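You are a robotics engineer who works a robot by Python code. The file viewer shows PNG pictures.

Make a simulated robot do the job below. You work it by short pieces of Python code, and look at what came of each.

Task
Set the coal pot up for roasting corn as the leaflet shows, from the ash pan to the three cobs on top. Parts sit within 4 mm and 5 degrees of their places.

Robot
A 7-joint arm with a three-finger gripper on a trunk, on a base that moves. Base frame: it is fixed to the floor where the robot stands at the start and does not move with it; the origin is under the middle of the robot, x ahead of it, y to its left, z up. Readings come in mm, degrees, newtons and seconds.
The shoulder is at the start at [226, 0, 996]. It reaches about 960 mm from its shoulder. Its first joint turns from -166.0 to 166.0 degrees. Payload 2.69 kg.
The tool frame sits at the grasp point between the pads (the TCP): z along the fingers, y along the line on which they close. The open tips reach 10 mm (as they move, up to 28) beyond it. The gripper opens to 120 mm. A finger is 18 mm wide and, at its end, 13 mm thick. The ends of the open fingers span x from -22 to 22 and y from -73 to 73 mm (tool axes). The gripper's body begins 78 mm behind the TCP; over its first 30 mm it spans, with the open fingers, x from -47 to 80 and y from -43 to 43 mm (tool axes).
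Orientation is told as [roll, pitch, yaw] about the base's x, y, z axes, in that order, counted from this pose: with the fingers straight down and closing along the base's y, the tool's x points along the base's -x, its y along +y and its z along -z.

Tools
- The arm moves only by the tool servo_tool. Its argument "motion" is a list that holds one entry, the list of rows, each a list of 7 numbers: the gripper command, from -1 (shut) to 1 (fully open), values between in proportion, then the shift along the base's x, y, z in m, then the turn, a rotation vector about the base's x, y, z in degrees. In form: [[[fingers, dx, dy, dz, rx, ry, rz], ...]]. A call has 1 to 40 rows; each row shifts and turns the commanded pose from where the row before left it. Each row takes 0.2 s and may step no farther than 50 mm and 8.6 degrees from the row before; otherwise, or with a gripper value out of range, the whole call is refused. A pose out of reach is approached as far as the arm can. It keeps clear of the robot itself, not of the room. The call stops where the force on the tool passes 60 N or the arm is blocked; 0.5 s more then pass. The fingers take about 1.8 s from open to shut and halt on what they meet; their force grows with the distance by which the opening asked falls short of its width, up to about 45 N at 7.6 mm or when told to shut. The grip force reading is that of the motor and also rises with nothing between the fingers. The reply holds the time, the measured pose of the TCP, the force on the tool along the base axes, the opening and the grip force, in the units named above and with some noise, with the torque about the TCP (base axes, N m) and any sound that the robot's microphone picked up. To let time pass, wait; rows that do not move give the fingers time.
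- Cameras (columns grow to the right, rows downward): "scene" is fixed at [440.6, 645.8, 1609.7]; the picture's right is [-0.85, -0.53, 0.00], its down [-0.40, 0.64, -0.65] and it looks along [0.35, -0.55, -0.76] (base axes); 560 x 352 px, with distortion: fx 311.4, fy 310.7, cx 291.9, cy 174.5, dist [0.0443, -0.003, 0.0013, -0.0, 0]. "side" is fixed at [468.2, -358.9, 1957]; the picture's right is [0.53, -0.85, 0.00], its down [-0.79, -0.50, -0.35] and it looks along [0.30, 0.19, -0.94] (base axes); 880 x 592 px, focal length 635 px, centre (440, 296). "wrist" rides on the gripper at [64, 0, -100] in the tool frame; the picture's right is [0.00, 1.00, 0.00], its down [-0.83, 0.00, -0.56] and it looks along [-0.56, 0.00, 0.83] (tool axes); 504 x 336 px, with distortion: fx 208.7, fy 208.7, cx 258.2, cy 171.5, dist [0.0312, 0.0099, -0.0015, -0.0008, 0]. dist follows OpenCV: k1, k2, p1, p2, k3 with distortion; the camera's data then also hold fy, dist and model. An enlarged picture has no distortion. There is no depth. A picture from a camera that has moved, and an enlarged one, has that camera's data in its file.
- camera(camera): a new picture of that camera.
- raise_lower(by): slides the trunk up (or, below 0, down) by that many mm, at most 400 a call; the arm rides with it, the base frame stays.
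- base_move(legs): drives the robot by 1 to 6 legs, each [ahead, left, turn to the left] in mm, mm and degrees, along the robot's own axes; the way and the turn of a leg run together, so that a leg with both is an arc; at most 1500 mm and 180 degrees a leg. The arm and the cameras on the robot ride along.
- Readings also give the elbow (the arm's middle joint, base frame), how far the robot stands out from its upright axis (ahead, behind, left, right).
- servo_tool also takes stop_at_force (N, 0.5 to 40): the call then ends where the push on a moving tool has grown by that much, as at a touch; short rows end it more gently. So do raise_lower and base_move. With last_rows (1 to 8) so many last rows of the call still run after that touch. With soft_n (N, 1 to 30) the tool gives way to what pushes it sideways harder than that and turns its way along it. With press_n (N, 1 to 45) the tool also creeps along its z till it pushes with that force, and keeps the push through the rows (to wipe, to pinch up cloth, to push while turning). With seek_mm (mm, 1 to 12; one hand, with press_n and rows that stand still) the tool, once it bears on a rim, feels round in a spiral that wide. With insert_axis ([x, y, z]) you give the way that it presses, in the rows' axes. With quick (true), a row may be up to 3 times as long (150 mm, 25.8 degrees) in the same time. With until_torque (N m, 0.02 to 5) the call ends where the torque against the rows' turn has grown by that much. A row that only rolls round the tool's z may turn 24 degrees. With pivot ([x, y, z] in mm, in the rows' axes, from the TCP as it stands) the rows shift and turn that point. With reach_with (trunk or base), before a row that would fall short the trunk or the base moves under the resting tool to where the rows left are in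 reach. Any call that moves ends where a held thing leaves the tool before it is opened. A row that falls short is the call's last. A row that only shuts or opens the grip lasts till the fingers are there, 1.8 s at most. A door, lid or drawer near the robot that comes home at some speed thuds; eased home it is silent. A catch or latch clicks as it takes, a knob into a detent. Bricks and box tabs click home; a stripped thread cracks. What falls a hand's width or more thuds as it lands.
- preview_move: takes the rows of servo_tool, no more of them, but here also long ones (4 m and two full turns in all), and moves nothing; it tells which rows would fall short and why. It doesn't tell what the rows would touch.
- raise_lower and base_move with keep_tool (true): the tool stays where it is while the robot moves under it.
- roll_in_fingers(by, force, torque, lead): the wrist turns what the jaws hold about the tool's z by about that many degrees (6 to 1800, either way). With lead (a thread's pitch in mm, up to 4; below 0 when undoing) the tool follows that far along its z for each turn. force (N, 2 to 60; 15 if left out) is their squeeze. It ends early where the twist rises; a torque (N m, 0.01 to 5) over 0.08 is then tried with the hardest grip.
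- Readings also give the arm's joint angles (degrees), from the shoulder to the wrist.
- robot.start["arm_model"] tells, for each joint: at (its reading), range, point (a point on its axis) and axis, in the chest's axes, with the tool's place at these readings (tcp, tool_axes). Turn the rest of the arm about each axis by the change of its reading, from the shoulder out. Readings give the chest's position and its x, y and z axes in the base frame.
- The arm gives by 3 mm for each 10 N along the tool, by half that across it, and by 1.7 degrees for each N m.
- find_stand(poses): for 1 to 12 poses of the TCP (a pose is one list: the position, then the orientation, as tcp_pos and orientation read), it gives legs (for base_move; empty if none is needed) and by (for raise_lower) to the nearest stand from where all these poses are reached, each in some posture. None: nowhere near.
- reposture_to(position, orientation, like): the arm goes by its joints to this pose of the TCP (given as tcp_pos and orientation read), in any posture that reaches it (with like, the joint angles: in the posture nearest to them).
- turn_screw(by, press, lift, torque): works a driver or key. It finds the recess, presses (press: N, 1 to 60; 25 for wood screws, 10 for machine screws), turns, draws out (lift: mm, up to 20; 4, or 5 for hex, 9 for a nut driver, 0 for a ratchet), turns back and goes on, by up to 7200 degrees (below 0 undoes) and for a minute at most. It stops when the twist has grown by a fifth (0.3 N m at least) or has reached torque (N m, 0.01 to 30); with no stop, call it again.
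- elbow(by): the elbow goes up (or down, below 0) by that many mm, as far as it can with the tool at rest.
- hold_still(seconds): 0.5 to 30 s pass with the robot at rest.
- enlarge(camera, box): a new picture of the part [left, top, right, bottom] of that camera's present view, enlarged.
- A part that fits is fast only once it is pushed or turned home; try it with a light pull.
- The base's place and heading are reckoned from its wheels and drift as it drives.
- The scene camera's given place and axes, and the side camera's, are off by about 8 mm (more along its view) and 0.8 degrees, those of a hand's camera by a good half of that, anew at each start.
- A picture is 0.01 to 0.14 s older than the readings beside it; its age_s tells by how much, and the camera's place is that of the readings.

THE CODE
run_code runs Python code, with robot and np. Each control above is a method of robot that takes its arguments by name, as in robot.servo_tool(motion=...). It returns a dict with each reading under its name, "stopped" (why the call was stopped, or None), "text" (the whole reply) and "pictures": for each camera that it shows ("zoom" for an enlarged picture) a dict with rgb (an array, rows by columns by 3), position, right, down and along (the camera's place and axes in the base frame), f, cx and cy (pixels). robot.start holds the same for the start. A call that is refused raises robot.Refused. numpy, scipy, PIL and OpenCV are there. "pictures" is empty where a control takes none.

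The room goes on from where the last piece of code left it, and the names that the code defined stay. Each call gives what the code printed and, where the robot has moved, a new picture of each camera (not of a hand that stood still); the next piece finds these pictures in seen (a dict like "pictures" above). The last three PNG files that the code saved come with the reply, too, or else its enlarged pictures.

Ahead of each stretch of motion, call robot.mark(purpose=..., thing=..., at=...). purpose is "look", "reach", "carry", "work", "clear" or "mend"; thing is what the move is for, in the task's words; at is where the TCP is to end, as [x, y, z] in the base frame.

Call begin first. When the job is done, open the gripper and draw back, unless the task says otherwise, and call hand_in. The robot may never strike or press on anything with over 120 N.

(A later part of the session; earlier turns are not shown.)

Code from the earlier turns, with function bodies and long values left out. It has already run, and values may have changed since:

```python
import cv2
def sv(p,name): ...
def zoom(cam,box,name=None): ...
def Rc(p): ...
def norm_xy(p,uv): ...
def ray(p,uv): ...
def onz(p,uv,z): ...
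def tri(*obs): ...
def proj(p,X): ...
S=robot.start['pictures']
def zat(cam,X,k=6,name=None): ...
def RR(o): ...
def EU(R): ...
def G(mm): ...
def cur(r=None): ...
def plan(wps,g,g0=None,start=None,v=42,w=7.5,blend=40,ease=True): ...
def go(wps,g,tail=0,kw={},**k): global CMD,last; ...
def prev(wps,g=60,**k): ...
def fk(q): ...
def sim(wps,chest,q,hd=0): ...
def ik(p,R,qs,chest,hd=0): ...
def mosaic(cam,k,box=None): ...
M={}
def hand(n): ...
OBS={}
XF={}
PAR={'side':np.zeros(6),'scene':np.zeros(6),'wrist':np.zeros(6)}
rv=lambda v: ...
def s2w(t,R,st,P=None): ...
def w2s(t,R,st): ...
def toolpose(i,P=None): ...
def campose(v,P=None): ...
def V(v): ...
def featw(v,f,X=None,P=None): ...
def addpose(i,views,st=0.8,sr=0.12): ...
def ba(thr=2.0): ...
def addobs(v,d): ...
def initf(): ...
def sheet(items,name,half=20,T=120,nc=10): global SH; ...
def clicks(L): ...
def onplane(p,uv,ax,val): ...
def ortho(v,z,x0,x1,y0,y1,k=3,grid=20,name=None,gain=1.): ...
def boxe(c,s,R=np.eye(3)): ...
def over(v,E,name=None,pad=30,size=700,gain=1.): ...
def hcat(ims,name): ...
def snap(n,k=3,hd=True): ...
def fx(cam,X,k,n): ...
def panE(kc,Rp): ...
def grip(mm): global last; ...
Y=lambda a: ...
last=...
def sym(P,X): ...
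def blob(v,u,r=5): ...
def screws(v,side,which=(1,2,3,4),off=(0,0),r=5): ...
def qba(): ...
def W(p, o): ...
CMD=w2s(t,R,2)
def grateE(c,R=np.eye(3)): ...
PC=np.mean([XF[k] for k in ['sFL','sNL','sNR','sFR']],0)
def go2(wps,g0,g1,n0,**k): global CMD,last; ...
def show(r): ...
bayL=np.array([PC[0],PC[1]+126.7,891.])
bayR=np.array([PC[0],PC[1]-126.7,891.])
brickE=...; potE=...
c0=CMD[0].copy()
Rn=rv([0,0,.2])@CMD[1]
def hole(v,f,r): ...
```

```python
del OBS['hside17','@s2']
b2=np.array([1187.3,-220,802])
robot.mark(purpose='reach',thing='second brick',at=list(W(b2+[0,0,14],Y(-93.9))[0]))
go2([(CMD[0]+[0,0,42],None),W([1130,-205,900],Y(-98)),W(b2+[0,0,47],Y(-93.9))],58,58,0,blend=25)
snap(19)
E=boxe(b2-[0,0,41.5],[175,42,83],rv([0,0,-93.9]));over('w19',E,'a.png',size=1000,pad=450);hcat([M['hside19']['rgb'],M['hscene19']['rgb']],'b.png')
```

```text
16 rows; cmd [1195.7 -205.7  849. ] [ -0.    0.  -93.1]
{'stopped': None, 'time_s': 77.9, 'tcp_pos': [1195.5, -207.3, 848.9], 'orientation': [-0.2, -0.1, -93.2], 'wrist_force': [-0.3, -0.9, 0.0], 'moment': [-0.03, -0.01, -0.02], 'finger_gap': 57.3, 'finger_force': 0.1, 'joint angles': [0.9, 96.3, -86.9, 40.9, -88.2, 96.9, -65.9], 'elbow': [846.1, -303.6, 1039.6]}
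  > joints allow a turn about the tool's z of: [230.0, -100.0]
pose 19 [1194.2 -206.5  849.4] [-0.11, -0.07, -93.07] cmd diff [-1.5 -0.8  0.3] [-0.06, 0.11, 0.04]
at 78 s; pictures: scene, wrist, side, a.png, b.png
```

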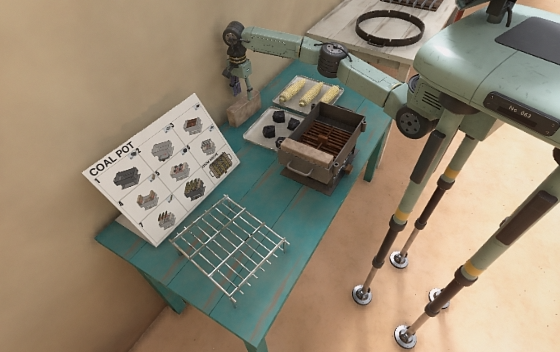

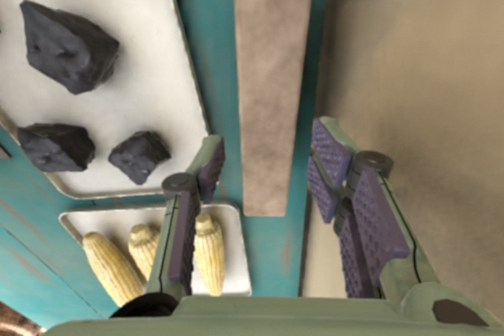

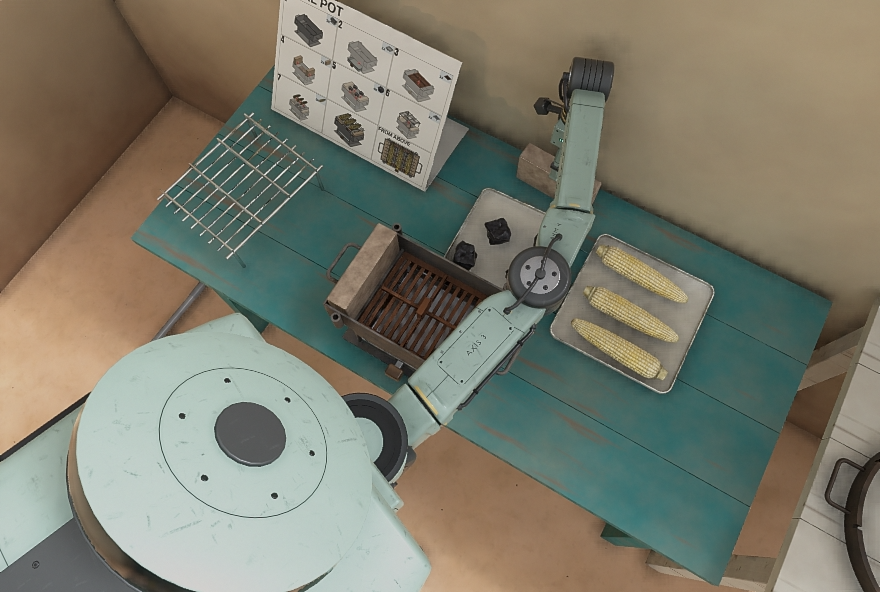

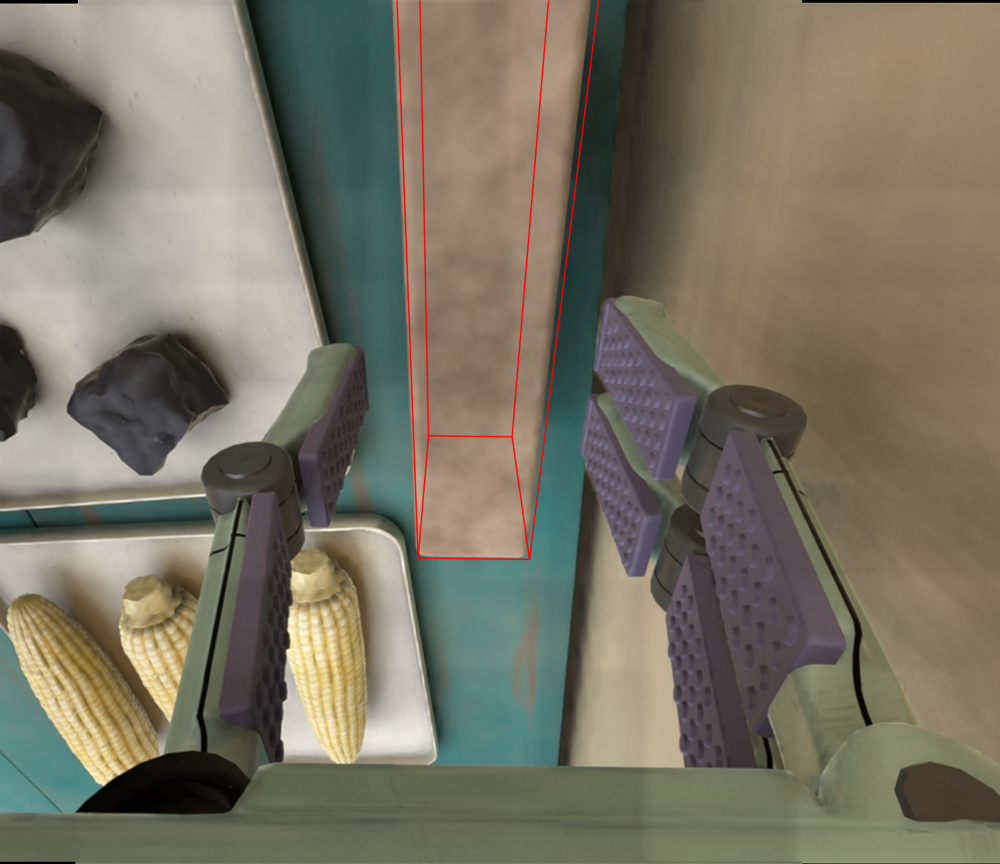

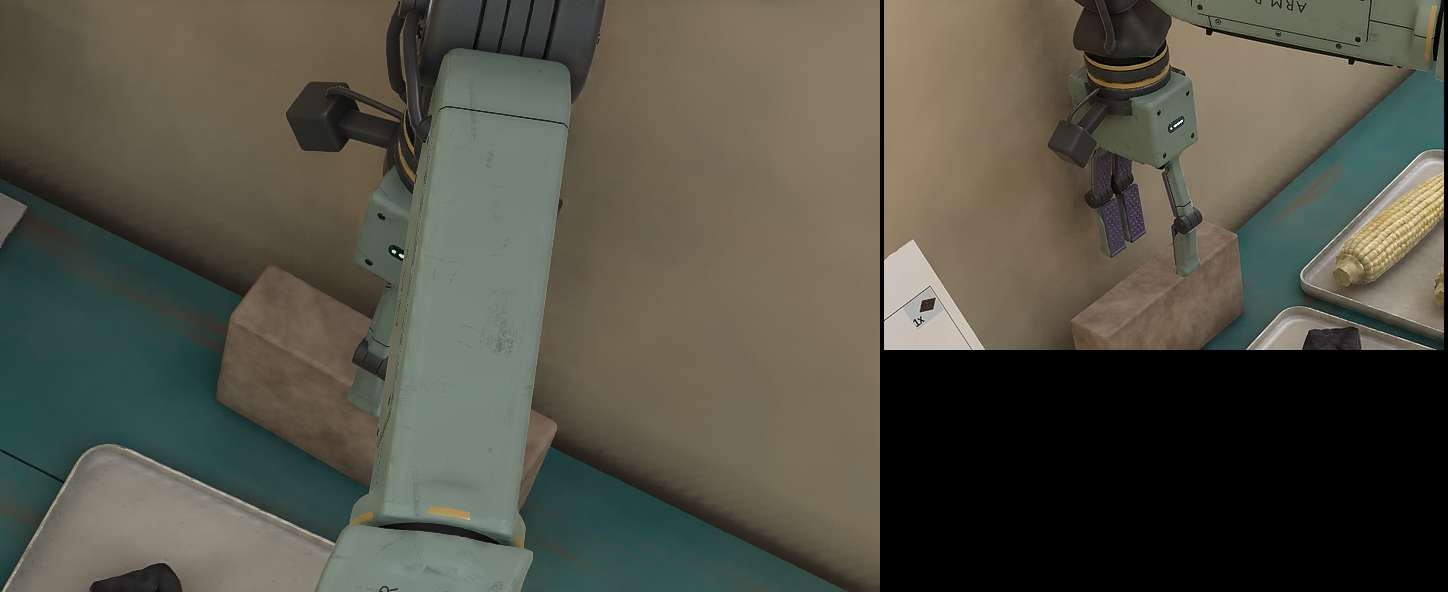

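```python
screws('hscene19','t',r=4);screws('hside19','t',which=(2,3),r=6)
go([W([1187,-219,815.7],Y(-93.7))],54,v=22);grip(0)
if 36<last['finger_gap']<45:
    robot.mark(purpose='carry',thing='second brick',at=list(W(bayR+[0,0,14],Y(-180))[0]))
    go2([W([1178,-220,885],Y(-94)),W([1000,-245,1000],Y(-132)),W(bayR+[25,0,104],Y(-180)),W(bayR+[0,0,92],Y(-180))],0,0,0,blend=45,v=38)
    snap(20);E=brickE(20)
    fx('side',bayR+[0,0,20],5,'t1');fx('scene',bayR+[0,0,20],5,'t2')
    hcat([over('w20',E+potE,size=900),over('t2',E,size=500,pad=70)],'a.png');over('t1',E+potE,'b.png',size=880)
```

```text
4 rows; cmd [1195.4 -204.7  815.7] [ -0.    0.  -92.9]
{'stopped': None, 'time_s': 79.1, 'tcp_pos': [1195.2, -206.4, 816.3], 'orientation': [-0.1, -0.1, -93.2], 'wrist_force': [-0.2, -0.2, -0.3], 'moment': [0.04, -0.01, 0.01], 'finger_gap': 53.7, 'finger_force': 0.0, 'joint angles': [1.6, 93.8, -87.9, 42.6, -89.0, 94.3, -65.0], 'elbow': [848.8, -303.3, 1025.4]}
  > joints allow a turn about the tool's z of: [230.0, -100.0]
{'stopped': None, 'time_s': 80.2, 'tcp_pos': [1195.1, -206.5, 816.4], 'orientation': [-0.1, -0.1, -93.2], 'wrist_force': [0.4, 0.3, -0.3], 'moment': [0.03, 0.03, -0.02], 'finger_gap': 41.9, 'finger_force': 44.3, 'joint angles': [1.6, 93.8, -87.9, 42.5, -89.0, 94.3, -65.1], 'elbow': [848.8, -303.3, 1025.4]}
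  > mean force: [-0.12, -0.33, -0.01]
  > joints allow a turn about the tool's z of: [230.0, -100.0]
17 rows; cmd [ 780.8 -256.3  983.1] [  -0.    -0.  -179.2]
{'stopped': None, 'time_s': 84.1, 'tcp_pos': [780.5, -257.5, 983.7], 'orientation': [-0.1, -0.4, -179.5], 'wrist_force': [0.2, 0.3, -12.8], 'moment': [0.03, 0.02, 0.01], 'finger_gap': 41.9, 'finger_force': 44.1, 'joint angles': [66.4, 112.8, -57.8, 131.7, -51.3, 96.4, 54.4], 'elbow': [552.9, -531.9, 1161.5]}
  > joints allow a turn about the tool's z of: [30.0, -240.0]
pose 20 [ 781.1 -257.1  983.2] [-0.06, -0.38, -179.38] cmd diff [ 0.2 -0.8  0.2] [0.06, 0.38, -0.16]
at 84 s; pictures: scene, wrist, side, a.png, b.png
```

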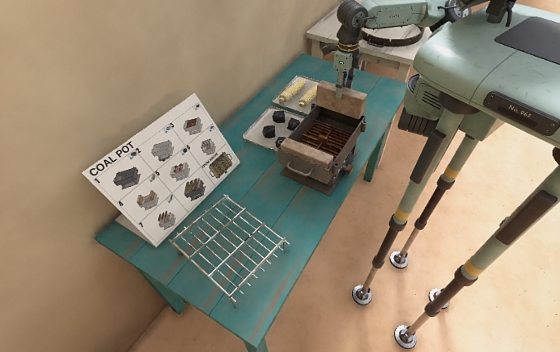

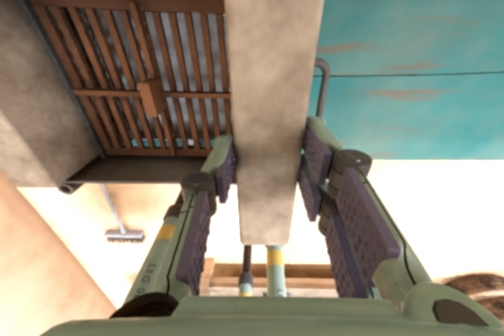

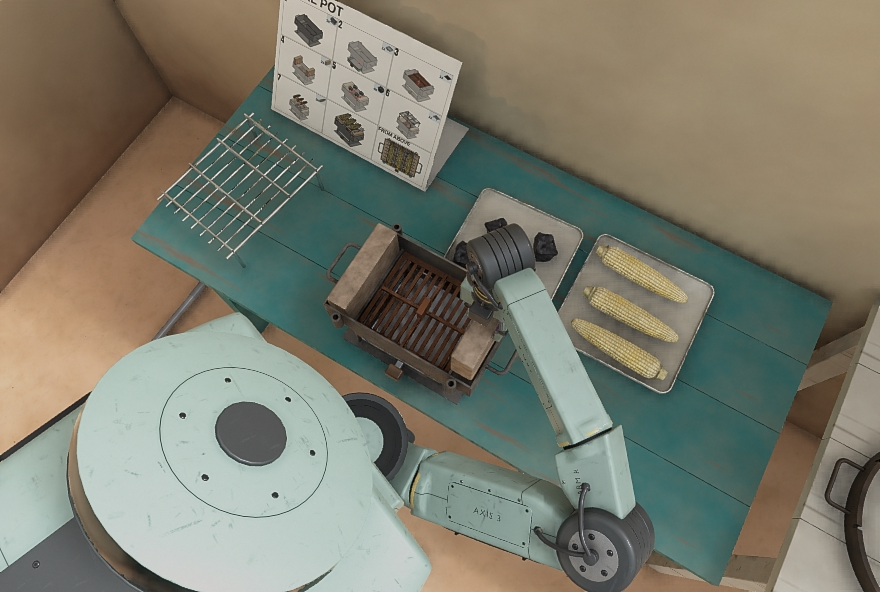

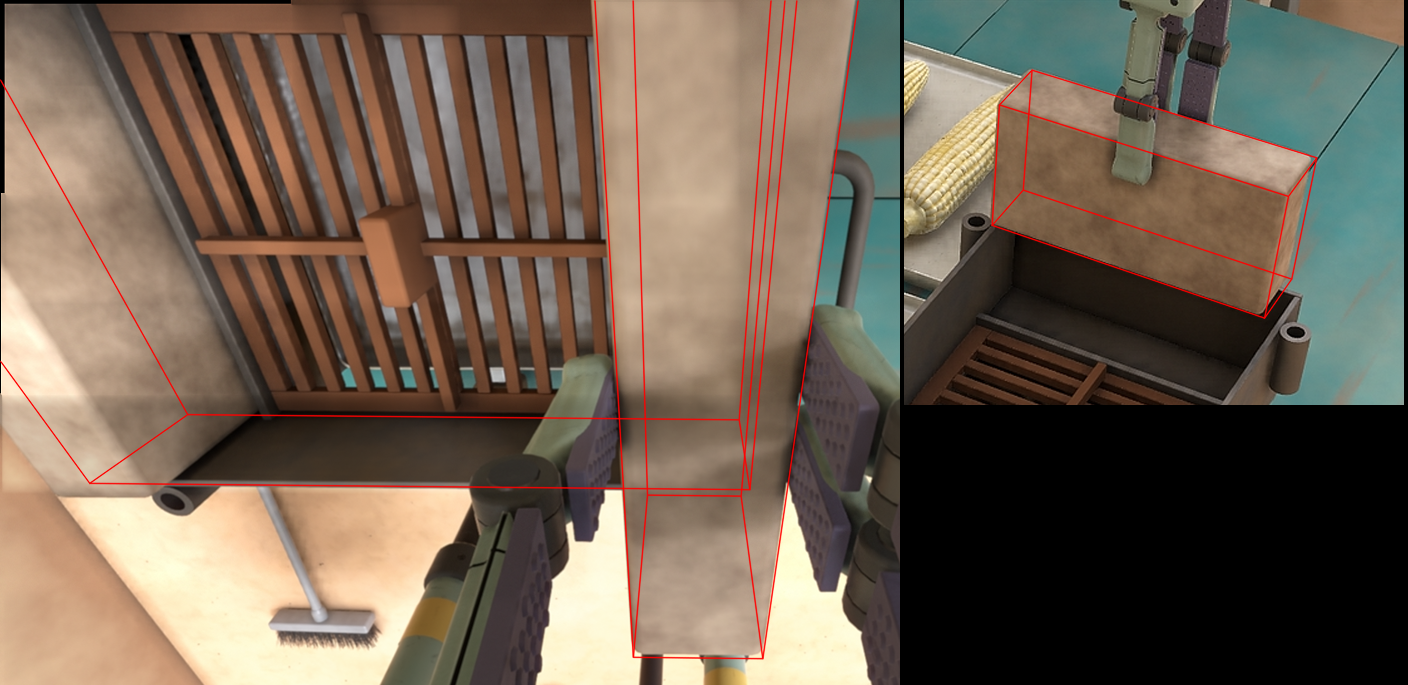

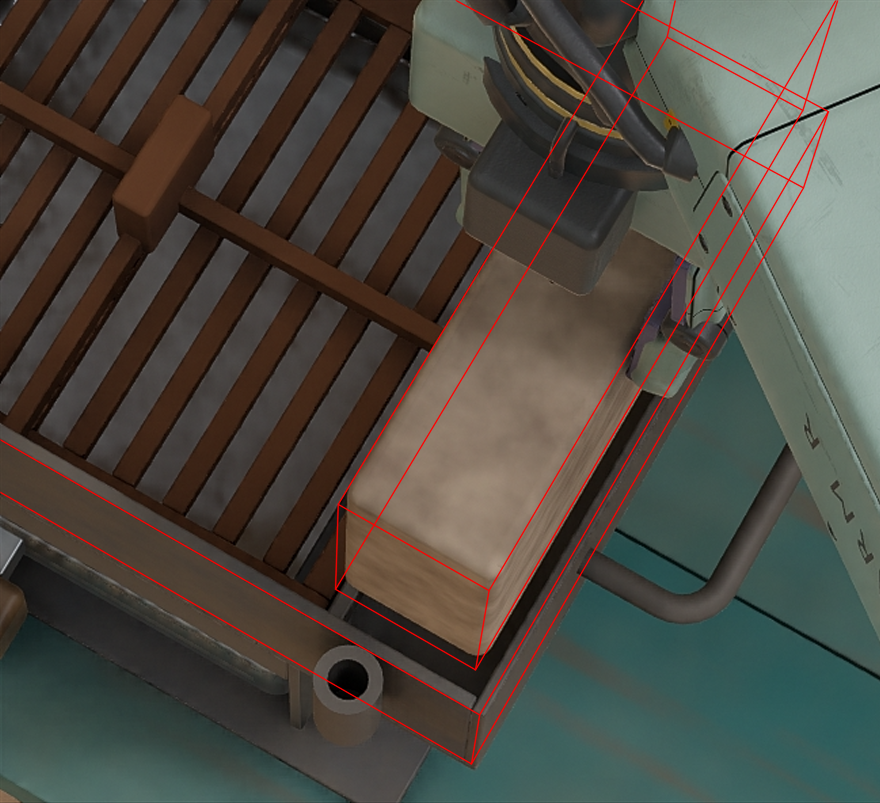

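```python
c0=CMD[0].copy();Rn=rv([0,0,.1])@CMD[1]
go([(c0+[-.5,.4,-6],Rn),([c0[0]-.5,c0[1]+.4,899],Rn)],0,v=5,blend=3,ease=False,kw=dict(stop_at_force=8))
snap(21);hcat([M['hside21']['rgb'],M['hscene21']['rgb']],'a.png')
screws('hscene20','t');screws('hscene21','t');hole('w20','sNL',25);qba()
for k in ['side','scene','wrist','st2']:print(k,PAR[k].round(2).tolist())
PC=np.mean([XF[k] for k in ['sFL','sNL','sNR','sFR']],0);print(PC)
def gam(im,g=.55): return (255*(im/255.)**g).astype(np.uint8)
hcat([gam(ortho('side1',750,890,1100,-310,-90,3.2,grid=20)),gam(cv2.resize(M['w19']['rgb'][0:600,0:560],None,fx=1.1,fy=1.1))],'b.png')
```

```text
17 rows; cmd [ 780.  -256.8  906.5] [  -0.1   -0.2 -179.4]
{'stopped': "stopped in row 17: the force on the tool changed by as much as was asked; the commanded pose now lies on the row's line, as far along as the tool got", 'time_s': 88.1, 'tcp_pos': [780.0, -256.8, 906.5], 'orientation': [-0.1, -0.2, -179.4], 'wrist_force': [-0.4, 0.8, -10.6], 'moment': [0.03, 0.0, 0.01], 'finger_gap': 41.9, 'finger_force': 44.2, 'joint angles': [66.3, 109.2, -68.1, 139.2, -60.9, 89.0, 56.4], 'elbow': [562.8, -541.3, 1129.3]}
  > joints allow a turn about the tool's z of: [50.0, -240.0]
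  > stopped in row 17: the force on the tool changed by as much as was asked; the commanded pose now lies on the row's line, as far along as the tool got
pose 21 [ 780.  -257.   905.9] [-0.09, -0.24, -179.3] cmd diff [-0.  -0.2 -0.6] [-0.01, 0.04, 0.1]
w20 sNL 330 [2.6 1.7]
[]
side [-9.63, -12.75, -2.94, 0.35, 0.54, -1.65]
scene [7.71, -13.77, -6.7, 0.12, -0.13, -1.66]
wrist [2.35, -6.36, 1.01, 0.3, -0.26, -0.57]
st2 [-7.0, -8.85, -0.05, 0.0, -0.0, -0.83]
[ 771.7 -138.3  873.9]
at 88 s; pictures: scene, wrist, side, a.png, b.png
```

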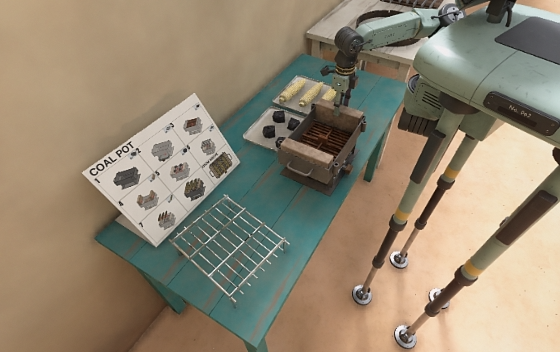

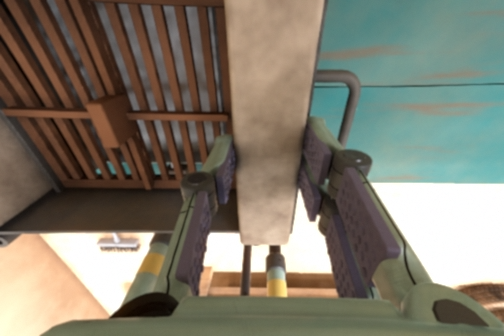

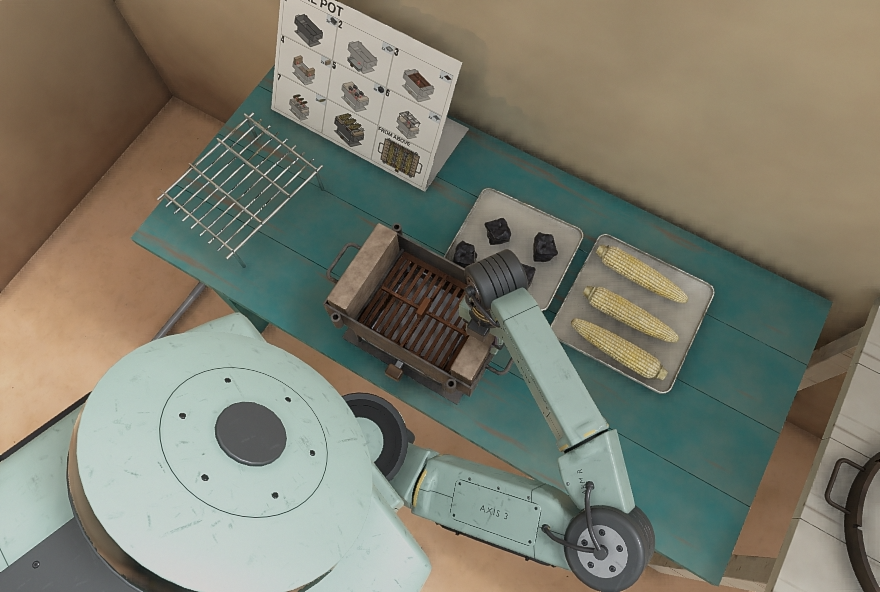

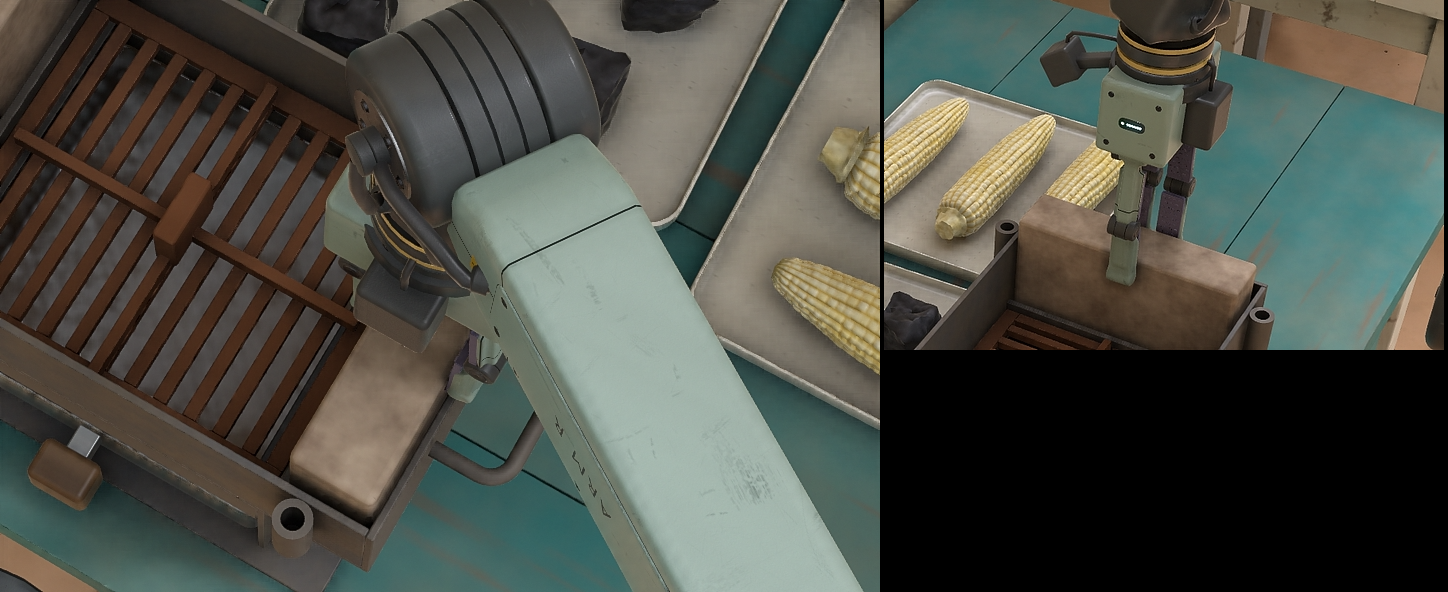

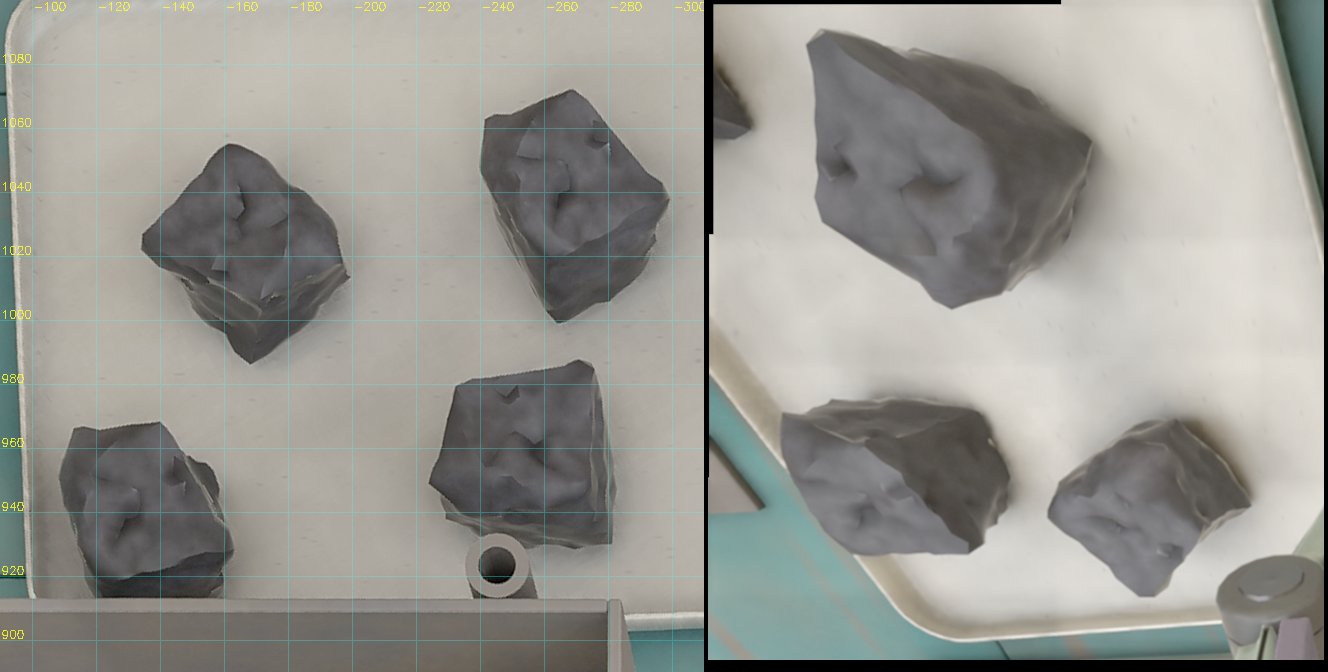

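```python
robot.mark(purpose='clear',thing='second brick',at=[782,-256,945])
grip(60)
def darkmask(v):
    im=cv2.GaussianBlur(M[v]['rgb'],(3,3),0).astype(int);return (im.max(2)<105)
def hull(c,views,h=45,z0=721,z1=775):
    g=np.stack(np.meshgrid(np.arange(c[0]-h,c[0]+h,1.),np.arange(c[1]-h,c[1]+h,1.),np.arange(z0,z1,1.),indexing='ij'),-1);P=g.reshape(-1,3);ok=np.ones(len(P),bool)
    for v in views:
        p=V(v);cc=(P-p['position'])@Rc(p);u=np.round(cc[:,:2]/cc[:,2:]*p['f']+[p['cx'],p['cy']]).astype(int);m=MASK[v]
        ins=(u[:,0]>5)&(u[:,1]>5)&(u[:,0]<m.shape[1]-5)&(u[:,1]<m.shape[0]-5);k=np.ones(len(P),bool);k[ins]=m[u[ins,1],u[ins,0]];ok&=k
    return P[ok],ok.reshape(g.shape[:3])
MASK={}
for v,th in [('side1',85),('scene1',85),('w19',110)]:
    im=cv2.GaussianBlur(M[v]['rgb'],(3,3),0).astype(int);MASK[v]=im.max(2)<th
CO={'A':(940,-137),'B':(1024,-167),'C':(1040,-268),'D':(957,-256)};ims=[]
for k,c in CO.items():
    P,vol=hull(c,['side1','scene1','w19']);print(k,P.mean(0),P[:,2].max(),len(P))
    im=np.stack([vol[::-1,::-1,z]*255 for z in (6,19,32)],-1).astype(np.uint8);ims.append(cv2.resize(im,None,fx=3,fy=3,interpolation=0))
hcat(ims,'a.png')
hcat([gam(ortho(v,762,890,1100,-310,-90,2.2,grid=20)) for v in ['side1','scene1','w19']],'b.png')
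hcat([gam(ortho(v,731,880,1130,-335,-85,1.9,grid=20),.8) for v in ['side1','scene1','w19']],'c.png')
```

```text
{'stopped': None, 'time_s': 88.9, 'tcp_pos': [780.2, -256.8, 906.6], 'orientation': [-0.1, -0.2, -179.4], 'wrist_force': [-0.1, 0.9, -0.2], 'moment': [0.02, -0.02, -0.01], 'finger_gap': 59.5, 'finger_force': 0.1, 'joint angles': [66.3, 109.2, -68.2, 139.1, -61.0, 89.0, 56.4], 'elbow': [562.8, -541.3, 1129.3]}
  > mean force: [-0.01, -0.34, -3.04]
  > joints allow a turn about the tool's z of: [50.0, -240.0]
A [ 923.9 -133.8  746.8] 774.0 187701
B [1026.9 -165.9  742.4] 774.0 96466
C [1043.1 -265.9  742.9] 774.0 95247
D [ 957.1 -252.2  744.5] 774.0 105380
at 89 s; pictures: scene, wrist, side, a.png, b.png, c.png
```

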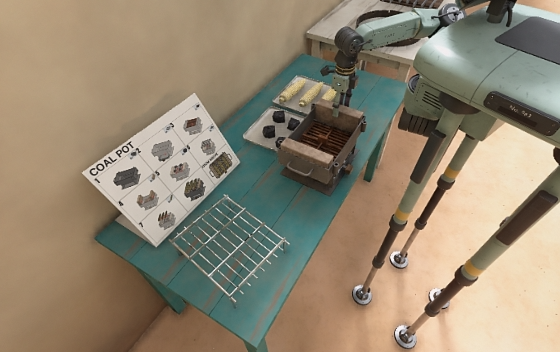

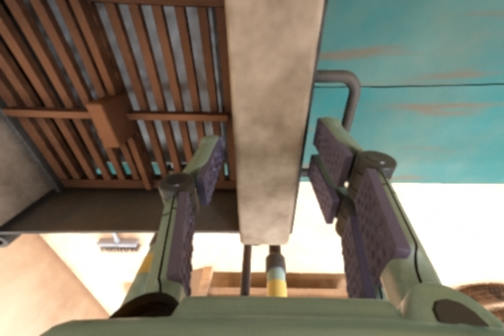

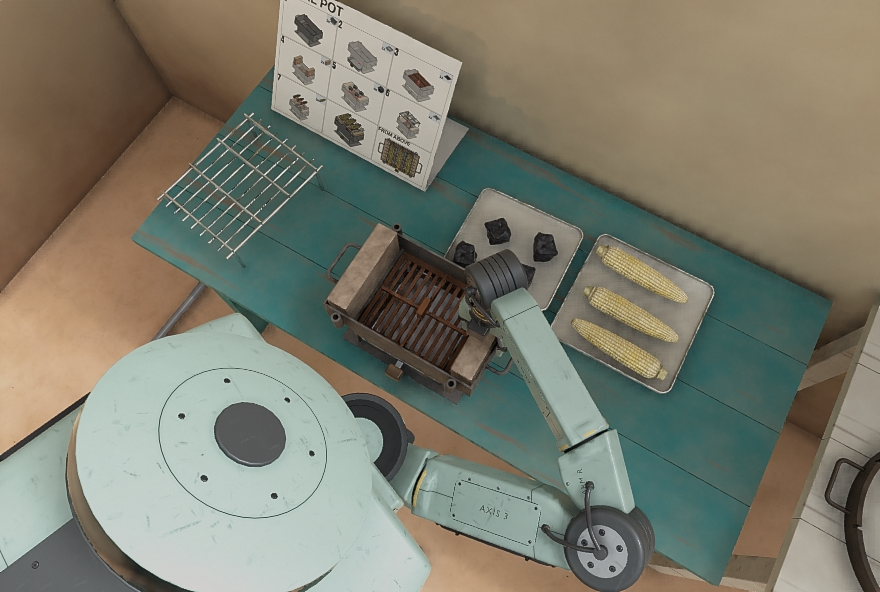

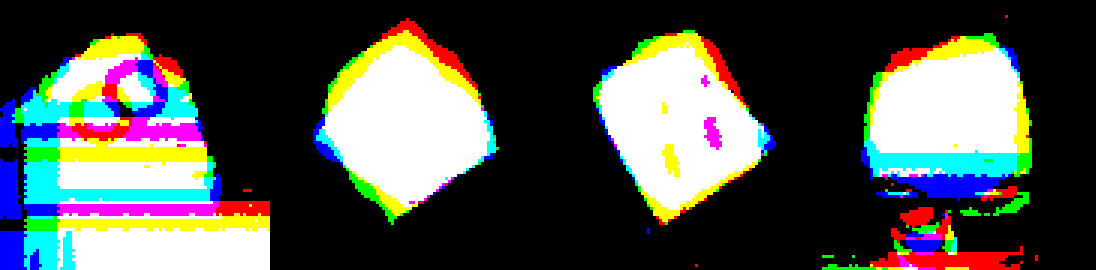

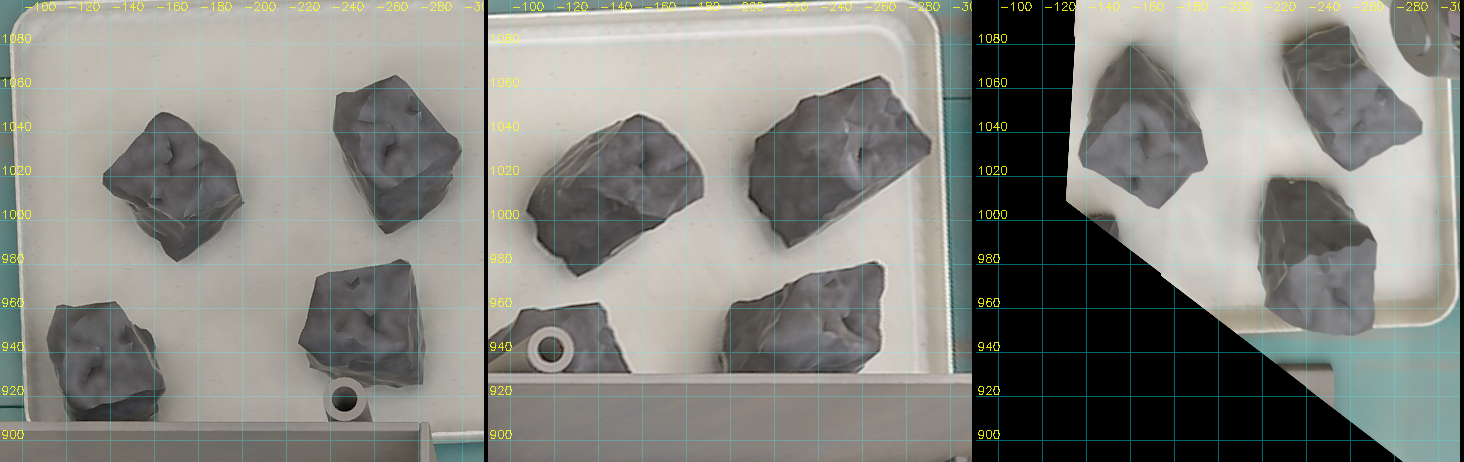

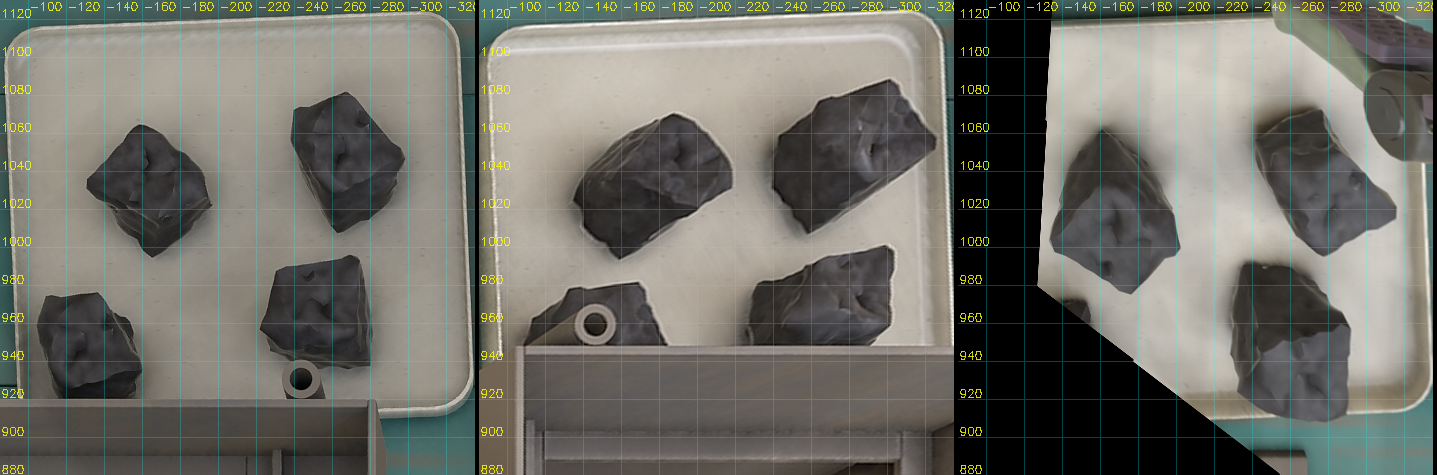

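```python
def Rt(yaw,tilt): return rv([0,0,yaw+180])@rv([0,tilt,0])@RR(Y(-180))
def gp(c,yaw,tilt,d=21,up=0):
    R=Rt(yaw,tilt);return W(np.array(c,float)-R[:,2]*d+[0,0,up],R)
cD=[961,-253,738];tD=[PC[0]-48.5,PC[1]-48.5,832]
wp=[(CMD[0]+[0,0,40],None),gp([950,-253,738],-182,10,up=180),gp(cD,-182,13,up=45)]
prev(wp+[gp(cD,-182,13),gp(cD,-182,13,up=185),gp(tD,-180,13,up=90),gp(tD,-180,13)],v=48)
robot.mark(purpose='reach',thing='first coal',at=list(gp(cD,-182,13)[0]))
go2(wp,60,72,2,blend=35)
snap(22,hd=False)
def coalview(n,c,yaw,name='a.png'):
    v='w%d'%n;ims=[]
    for z in (738,754):
        im=gam(ortho(v,z,c[0]-50,c[0]+50,c[1]-50,c[1]+50,4.5,grid=10),.7);R=rv([0,0,yaw])
        q=np.array([R@[a,b,0] for a,b in [(22,22),(22,-22),(-22,-22),(-22,22)]]);cv2.polylines(im,[np.int32(np.c_[225-q[:,1]*4.5,225-q[:,0]*4.5])],True,(255,0,0),1);ims.append(im)
    hcat(ims+[gam(M[v]['rgb'][150:600,560:1010],.7)],name)
coalview(22,cD,-182)
```

```text
22 every row is in reach
11 rows; cmd [ 974.4 -241.5  803.5] [  0.  -13.  178.8]
{'stopped': None, 'time_s': 91.6, 'tcp_pos': [972.7, -242.3, 803.6], 'orientation': [-0.1, -13.1, 179.1], 'wrist_force': [0.1, 1.0, 0.5], 'moment': [-0.02, 0.01, -0.01], 'finger_gap': 71.8, 'finger_force': 0.2, 'joint angles': [32.9, 101.3, -95.3, 97.7, -70.1, 92.5, 44.8], 'elbow': [745.1, -468.3, 1065.2]}
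  > joints allow a turn about the tool's z of: [140.0, -220.0]
pose 22 [ 972.9 -242.5  803.2] [-0.09, -13.07, 179.26] cmd diff [-1.4 -1.  -0.3] [0.09, 0.07, 0.4]
at 92 s; pictures: scene, wrist, side, a.png
```

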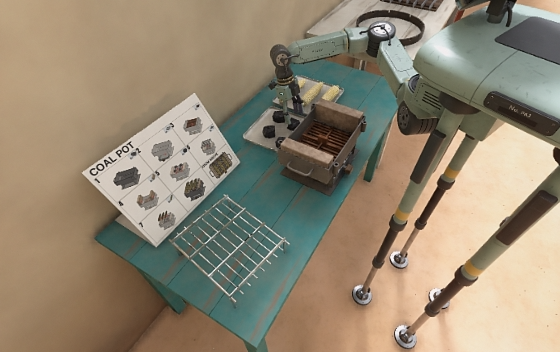

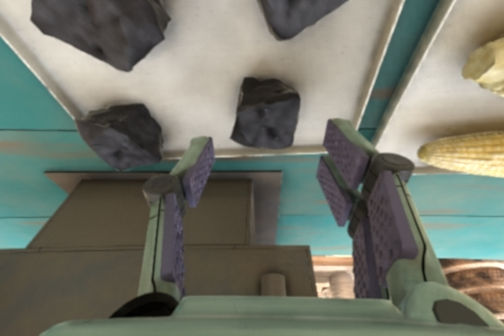

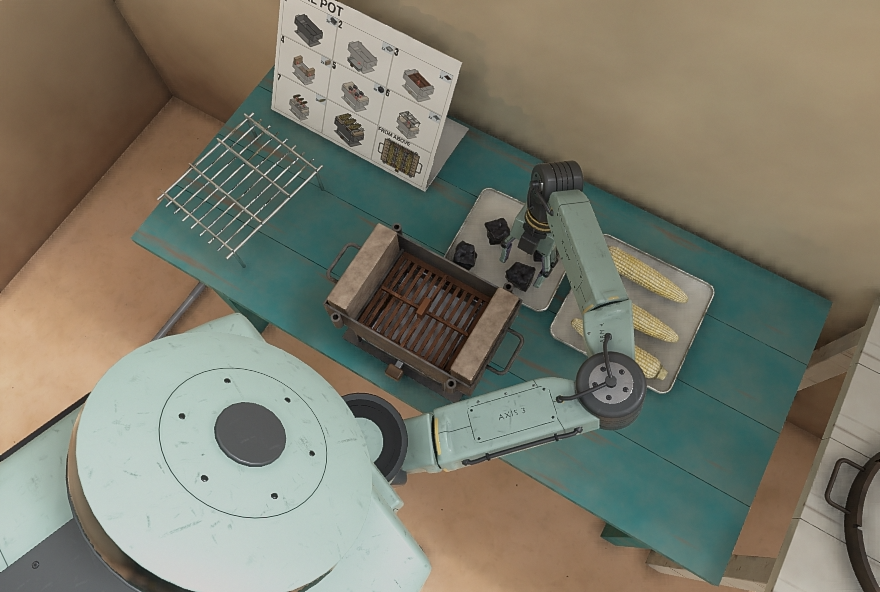

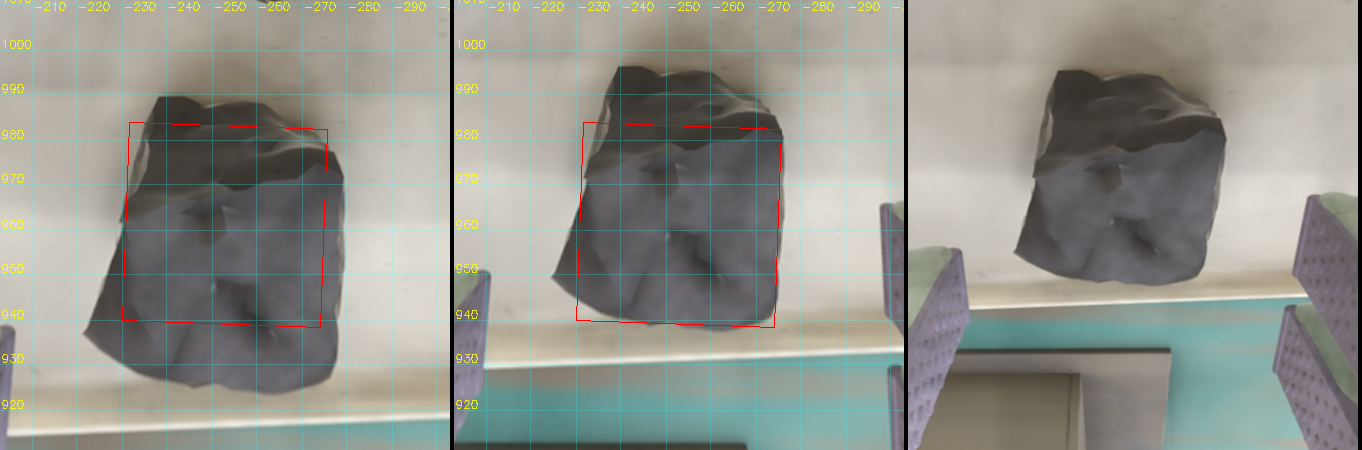

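```python
def pickcoal(c,yaw,tilt,t,name,n,gap=66):
    go([gp(c,yaw,tilt)],gap,v=25);grip(0)
    if not 30<last['finger_gap']<56: raise RuntimeError('grip')
    robot.mark(purpose='carry',thing=name,at=list(gp(t,-180,tilt)[0]))
    c=np.array(c,float);m=c.copy();m[0]=min(c[0],955);m[1]=c[1]+(t[1]-c[1])*(c[0]-m[0])/(c[0]-t[0])
    go2([gp(c,yaw,tilt,up=50),gp(m,(yaw-180)/2,tilt,up=195),gp(t,-180,tilt,up=95),gp(t,-180,tilt,up=45)],0,0,0,blend=45,v=40)
    snap(n)
pickcoal([961.5,-252.5,738],-182,13,tD,'first coal',23)
def heldview(n,t):
    t0,R=toolpose(str(n));c=t0+21*R[:,2];print('held centre',c,'target',np.array(t))
    coalview2(n,c)
def coalview2(n,c):
    ims=[]
    for v in ['w%d'%n,'hside%d'%n,'hscene%d'%n]:
        im=gam(ortho(v,c[2]+16,c[0]-50,c[0]+50,c[1]-50,c[1]+50,3.5,grid=10),.6);cv2.rectangle(im,(98,98),(252,252),(255,0,0),1);ims.append(im)
    hcat(ims,'a.png')
heldview(23,tD)
```

```text
4 rows; cmd [ 974.9 -241.   758.5] [  0.  -13.  178.8]
{'stopped': None, 'time_s': 92.8, 'tcp_pos': [974.5, -240.2, 758.4], 'orientation': [-0.1, -13.1, 179.1], 'wrist_force': [0.2, 0.9, 0.0], 'moment': [0.0, 0.0, 0.04], 'finger_gap': 65.3, 'finger_force': 0.1, 'joint angles': [32.0, 98.1, -99.0, 97.6, -73.7, 89.2, 44.9], 'elbow': [751.1, -469.6, 1044.5]}
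  > joints allow a turn about the tool's z of: [140.0, -220.0]
{'stopped': None, 'time_s': 93.9, 'tcp_pos': [974.5, -240.6, 758.6], 'orientation': [0.0, -13.1, 179.1], 'wrist_force': [-0.2, -0.1, 0.0], 'moment': [-0.01, 0.05, -0.01], 'finger_gap': 51.9, 'finger_force': 42.9, 'joint angles': [32.1, 98.1, -99.1, 97.6, -73.7, 89.2, 44.9], 'elbow': [751.1, -469.6, 1044.5]}
  > mean force: [-0.01, -0.36, 0.13]
  > joints allow a turn about the tool's z of: [140.0, -220.0]
14 rows; cmd [ 735.7 -178.6  897.5] [   0.   -13.  -179.2]
{'stopped': None, 'time_s': 97.1, 'tcp_pos': [736.5, -178.9, 897.6], 'orientation': [0.0, -13.1, -179.2], 'wrist_force': [0.2, 0.6, -0.2], 'moment': [0.0, -0.02, 0.0], 'finger_gap': 51.9, 'finger_force': 43.1, 'joint angles': [50.1, 109.4, -71.3, 139.6, -51.2, 90.9, 71.6], 'elbow': [649.9, -515.0, 1131.1]}
  > joints allow a turn about the tool's z of: [110.0, -260.0]
pose 23 [ 734.9 -179.2  897.4] [-0.02, -13.02, -179.08] cmd diff [-0.8 -0.6 -0.1] [0.02, 0.02, 0.09]
held centre [ 722.5 -187.4  876.9] target [ 723.2 -186.8  832. ]
at 97 s; pictures: scene, wrist, side, a.png
```

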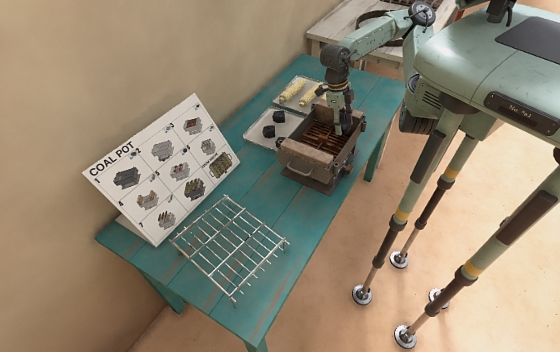

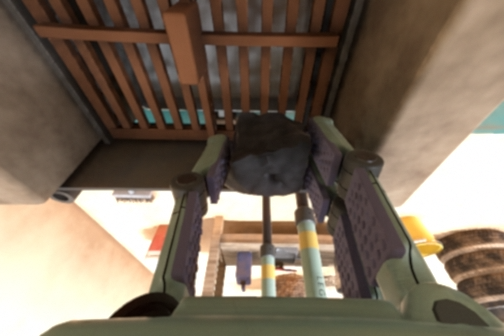

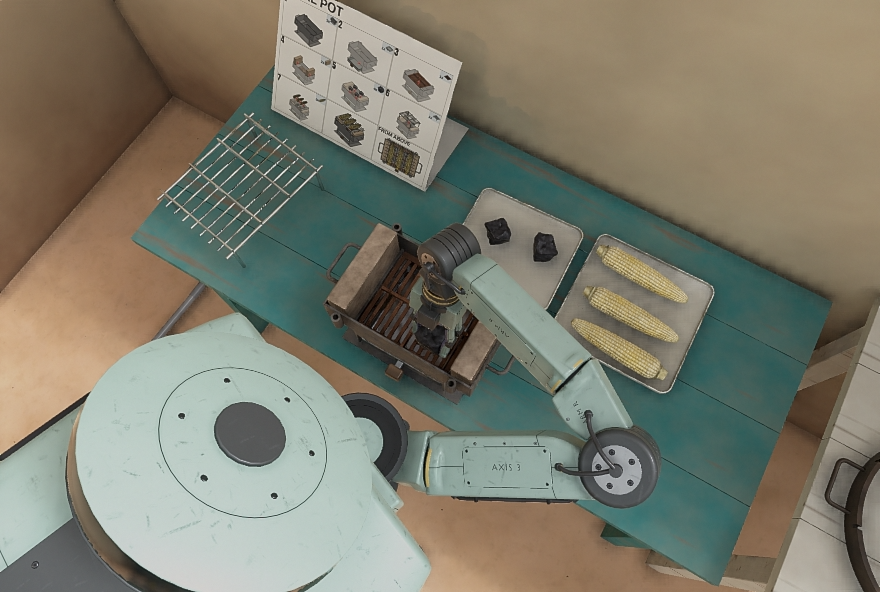

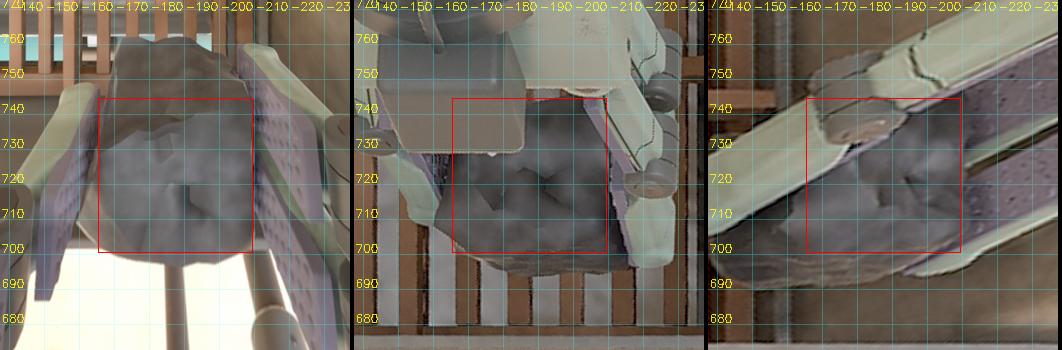

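```python
def setcoal(t,tilt,name):
    go([gp(t,-180,tilt)],0,v=18);g=last['finger_gap']+10
    robot.mark(purpose='clear',thing=name,at=list(gp(t,-180,tilt,up=80)[0]));grip(g);return g
g=setcoal(np.array(tD)+[1.5,0,0],13,'first coal')
hcat([gam(ortho(v,754,890,990,-186,-86,4.5,grid=10),.6) for v in ['w22','side1']],'a.png')
```

```text
5 rows; cmd [ 737.2 -178.6  852.5] [   0.   -13.  -179.2]
{'stopped': None, 'time_s': 98.6, 'tcp_pos': [737.5, -178.9, 852.9], 'orientation': [0.0, -13.0, -179.2], 'wrist_force': [0.5, 0.7, -0.7], 'moment': [0.01, -0.02, 0.0], 'finger_gap': 51.9, 'finger_force': 43.1, 'joint angles': [48.8, 107.5, -79.2, 142.1, -58.4, 86.4, 72.4], 'elbow': [657.0, -514.7, 1114.5]}
  > joints allow a turn about the tool's z of: [110.0, -260.0]
{'stopped': None, 'time_s': 99.1, 'tcp_pos': [737.5, -178.9, 852.7], 'orientation': [0.0, -12.8, -179.2], 'wrist_force': [0.2, -0.5, -0.7], 'moment': [0.03, 0.02, 0.01], 'finger_gap': 61.7, 'finger_force': 0.0, 'joint angles': [48.9, 107.5, -79.2, 142.1, -58.5, 86.4, 72.4], 'elbow': [657.0, -514.7, 1114.5]}
  > mean force: [-0.17, 0.01, 0.08]
  > joints allow a turn about the tool's z of: [110.0, -260.0]
at 99 s; pictures: scene, wrist, side, a.png
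```

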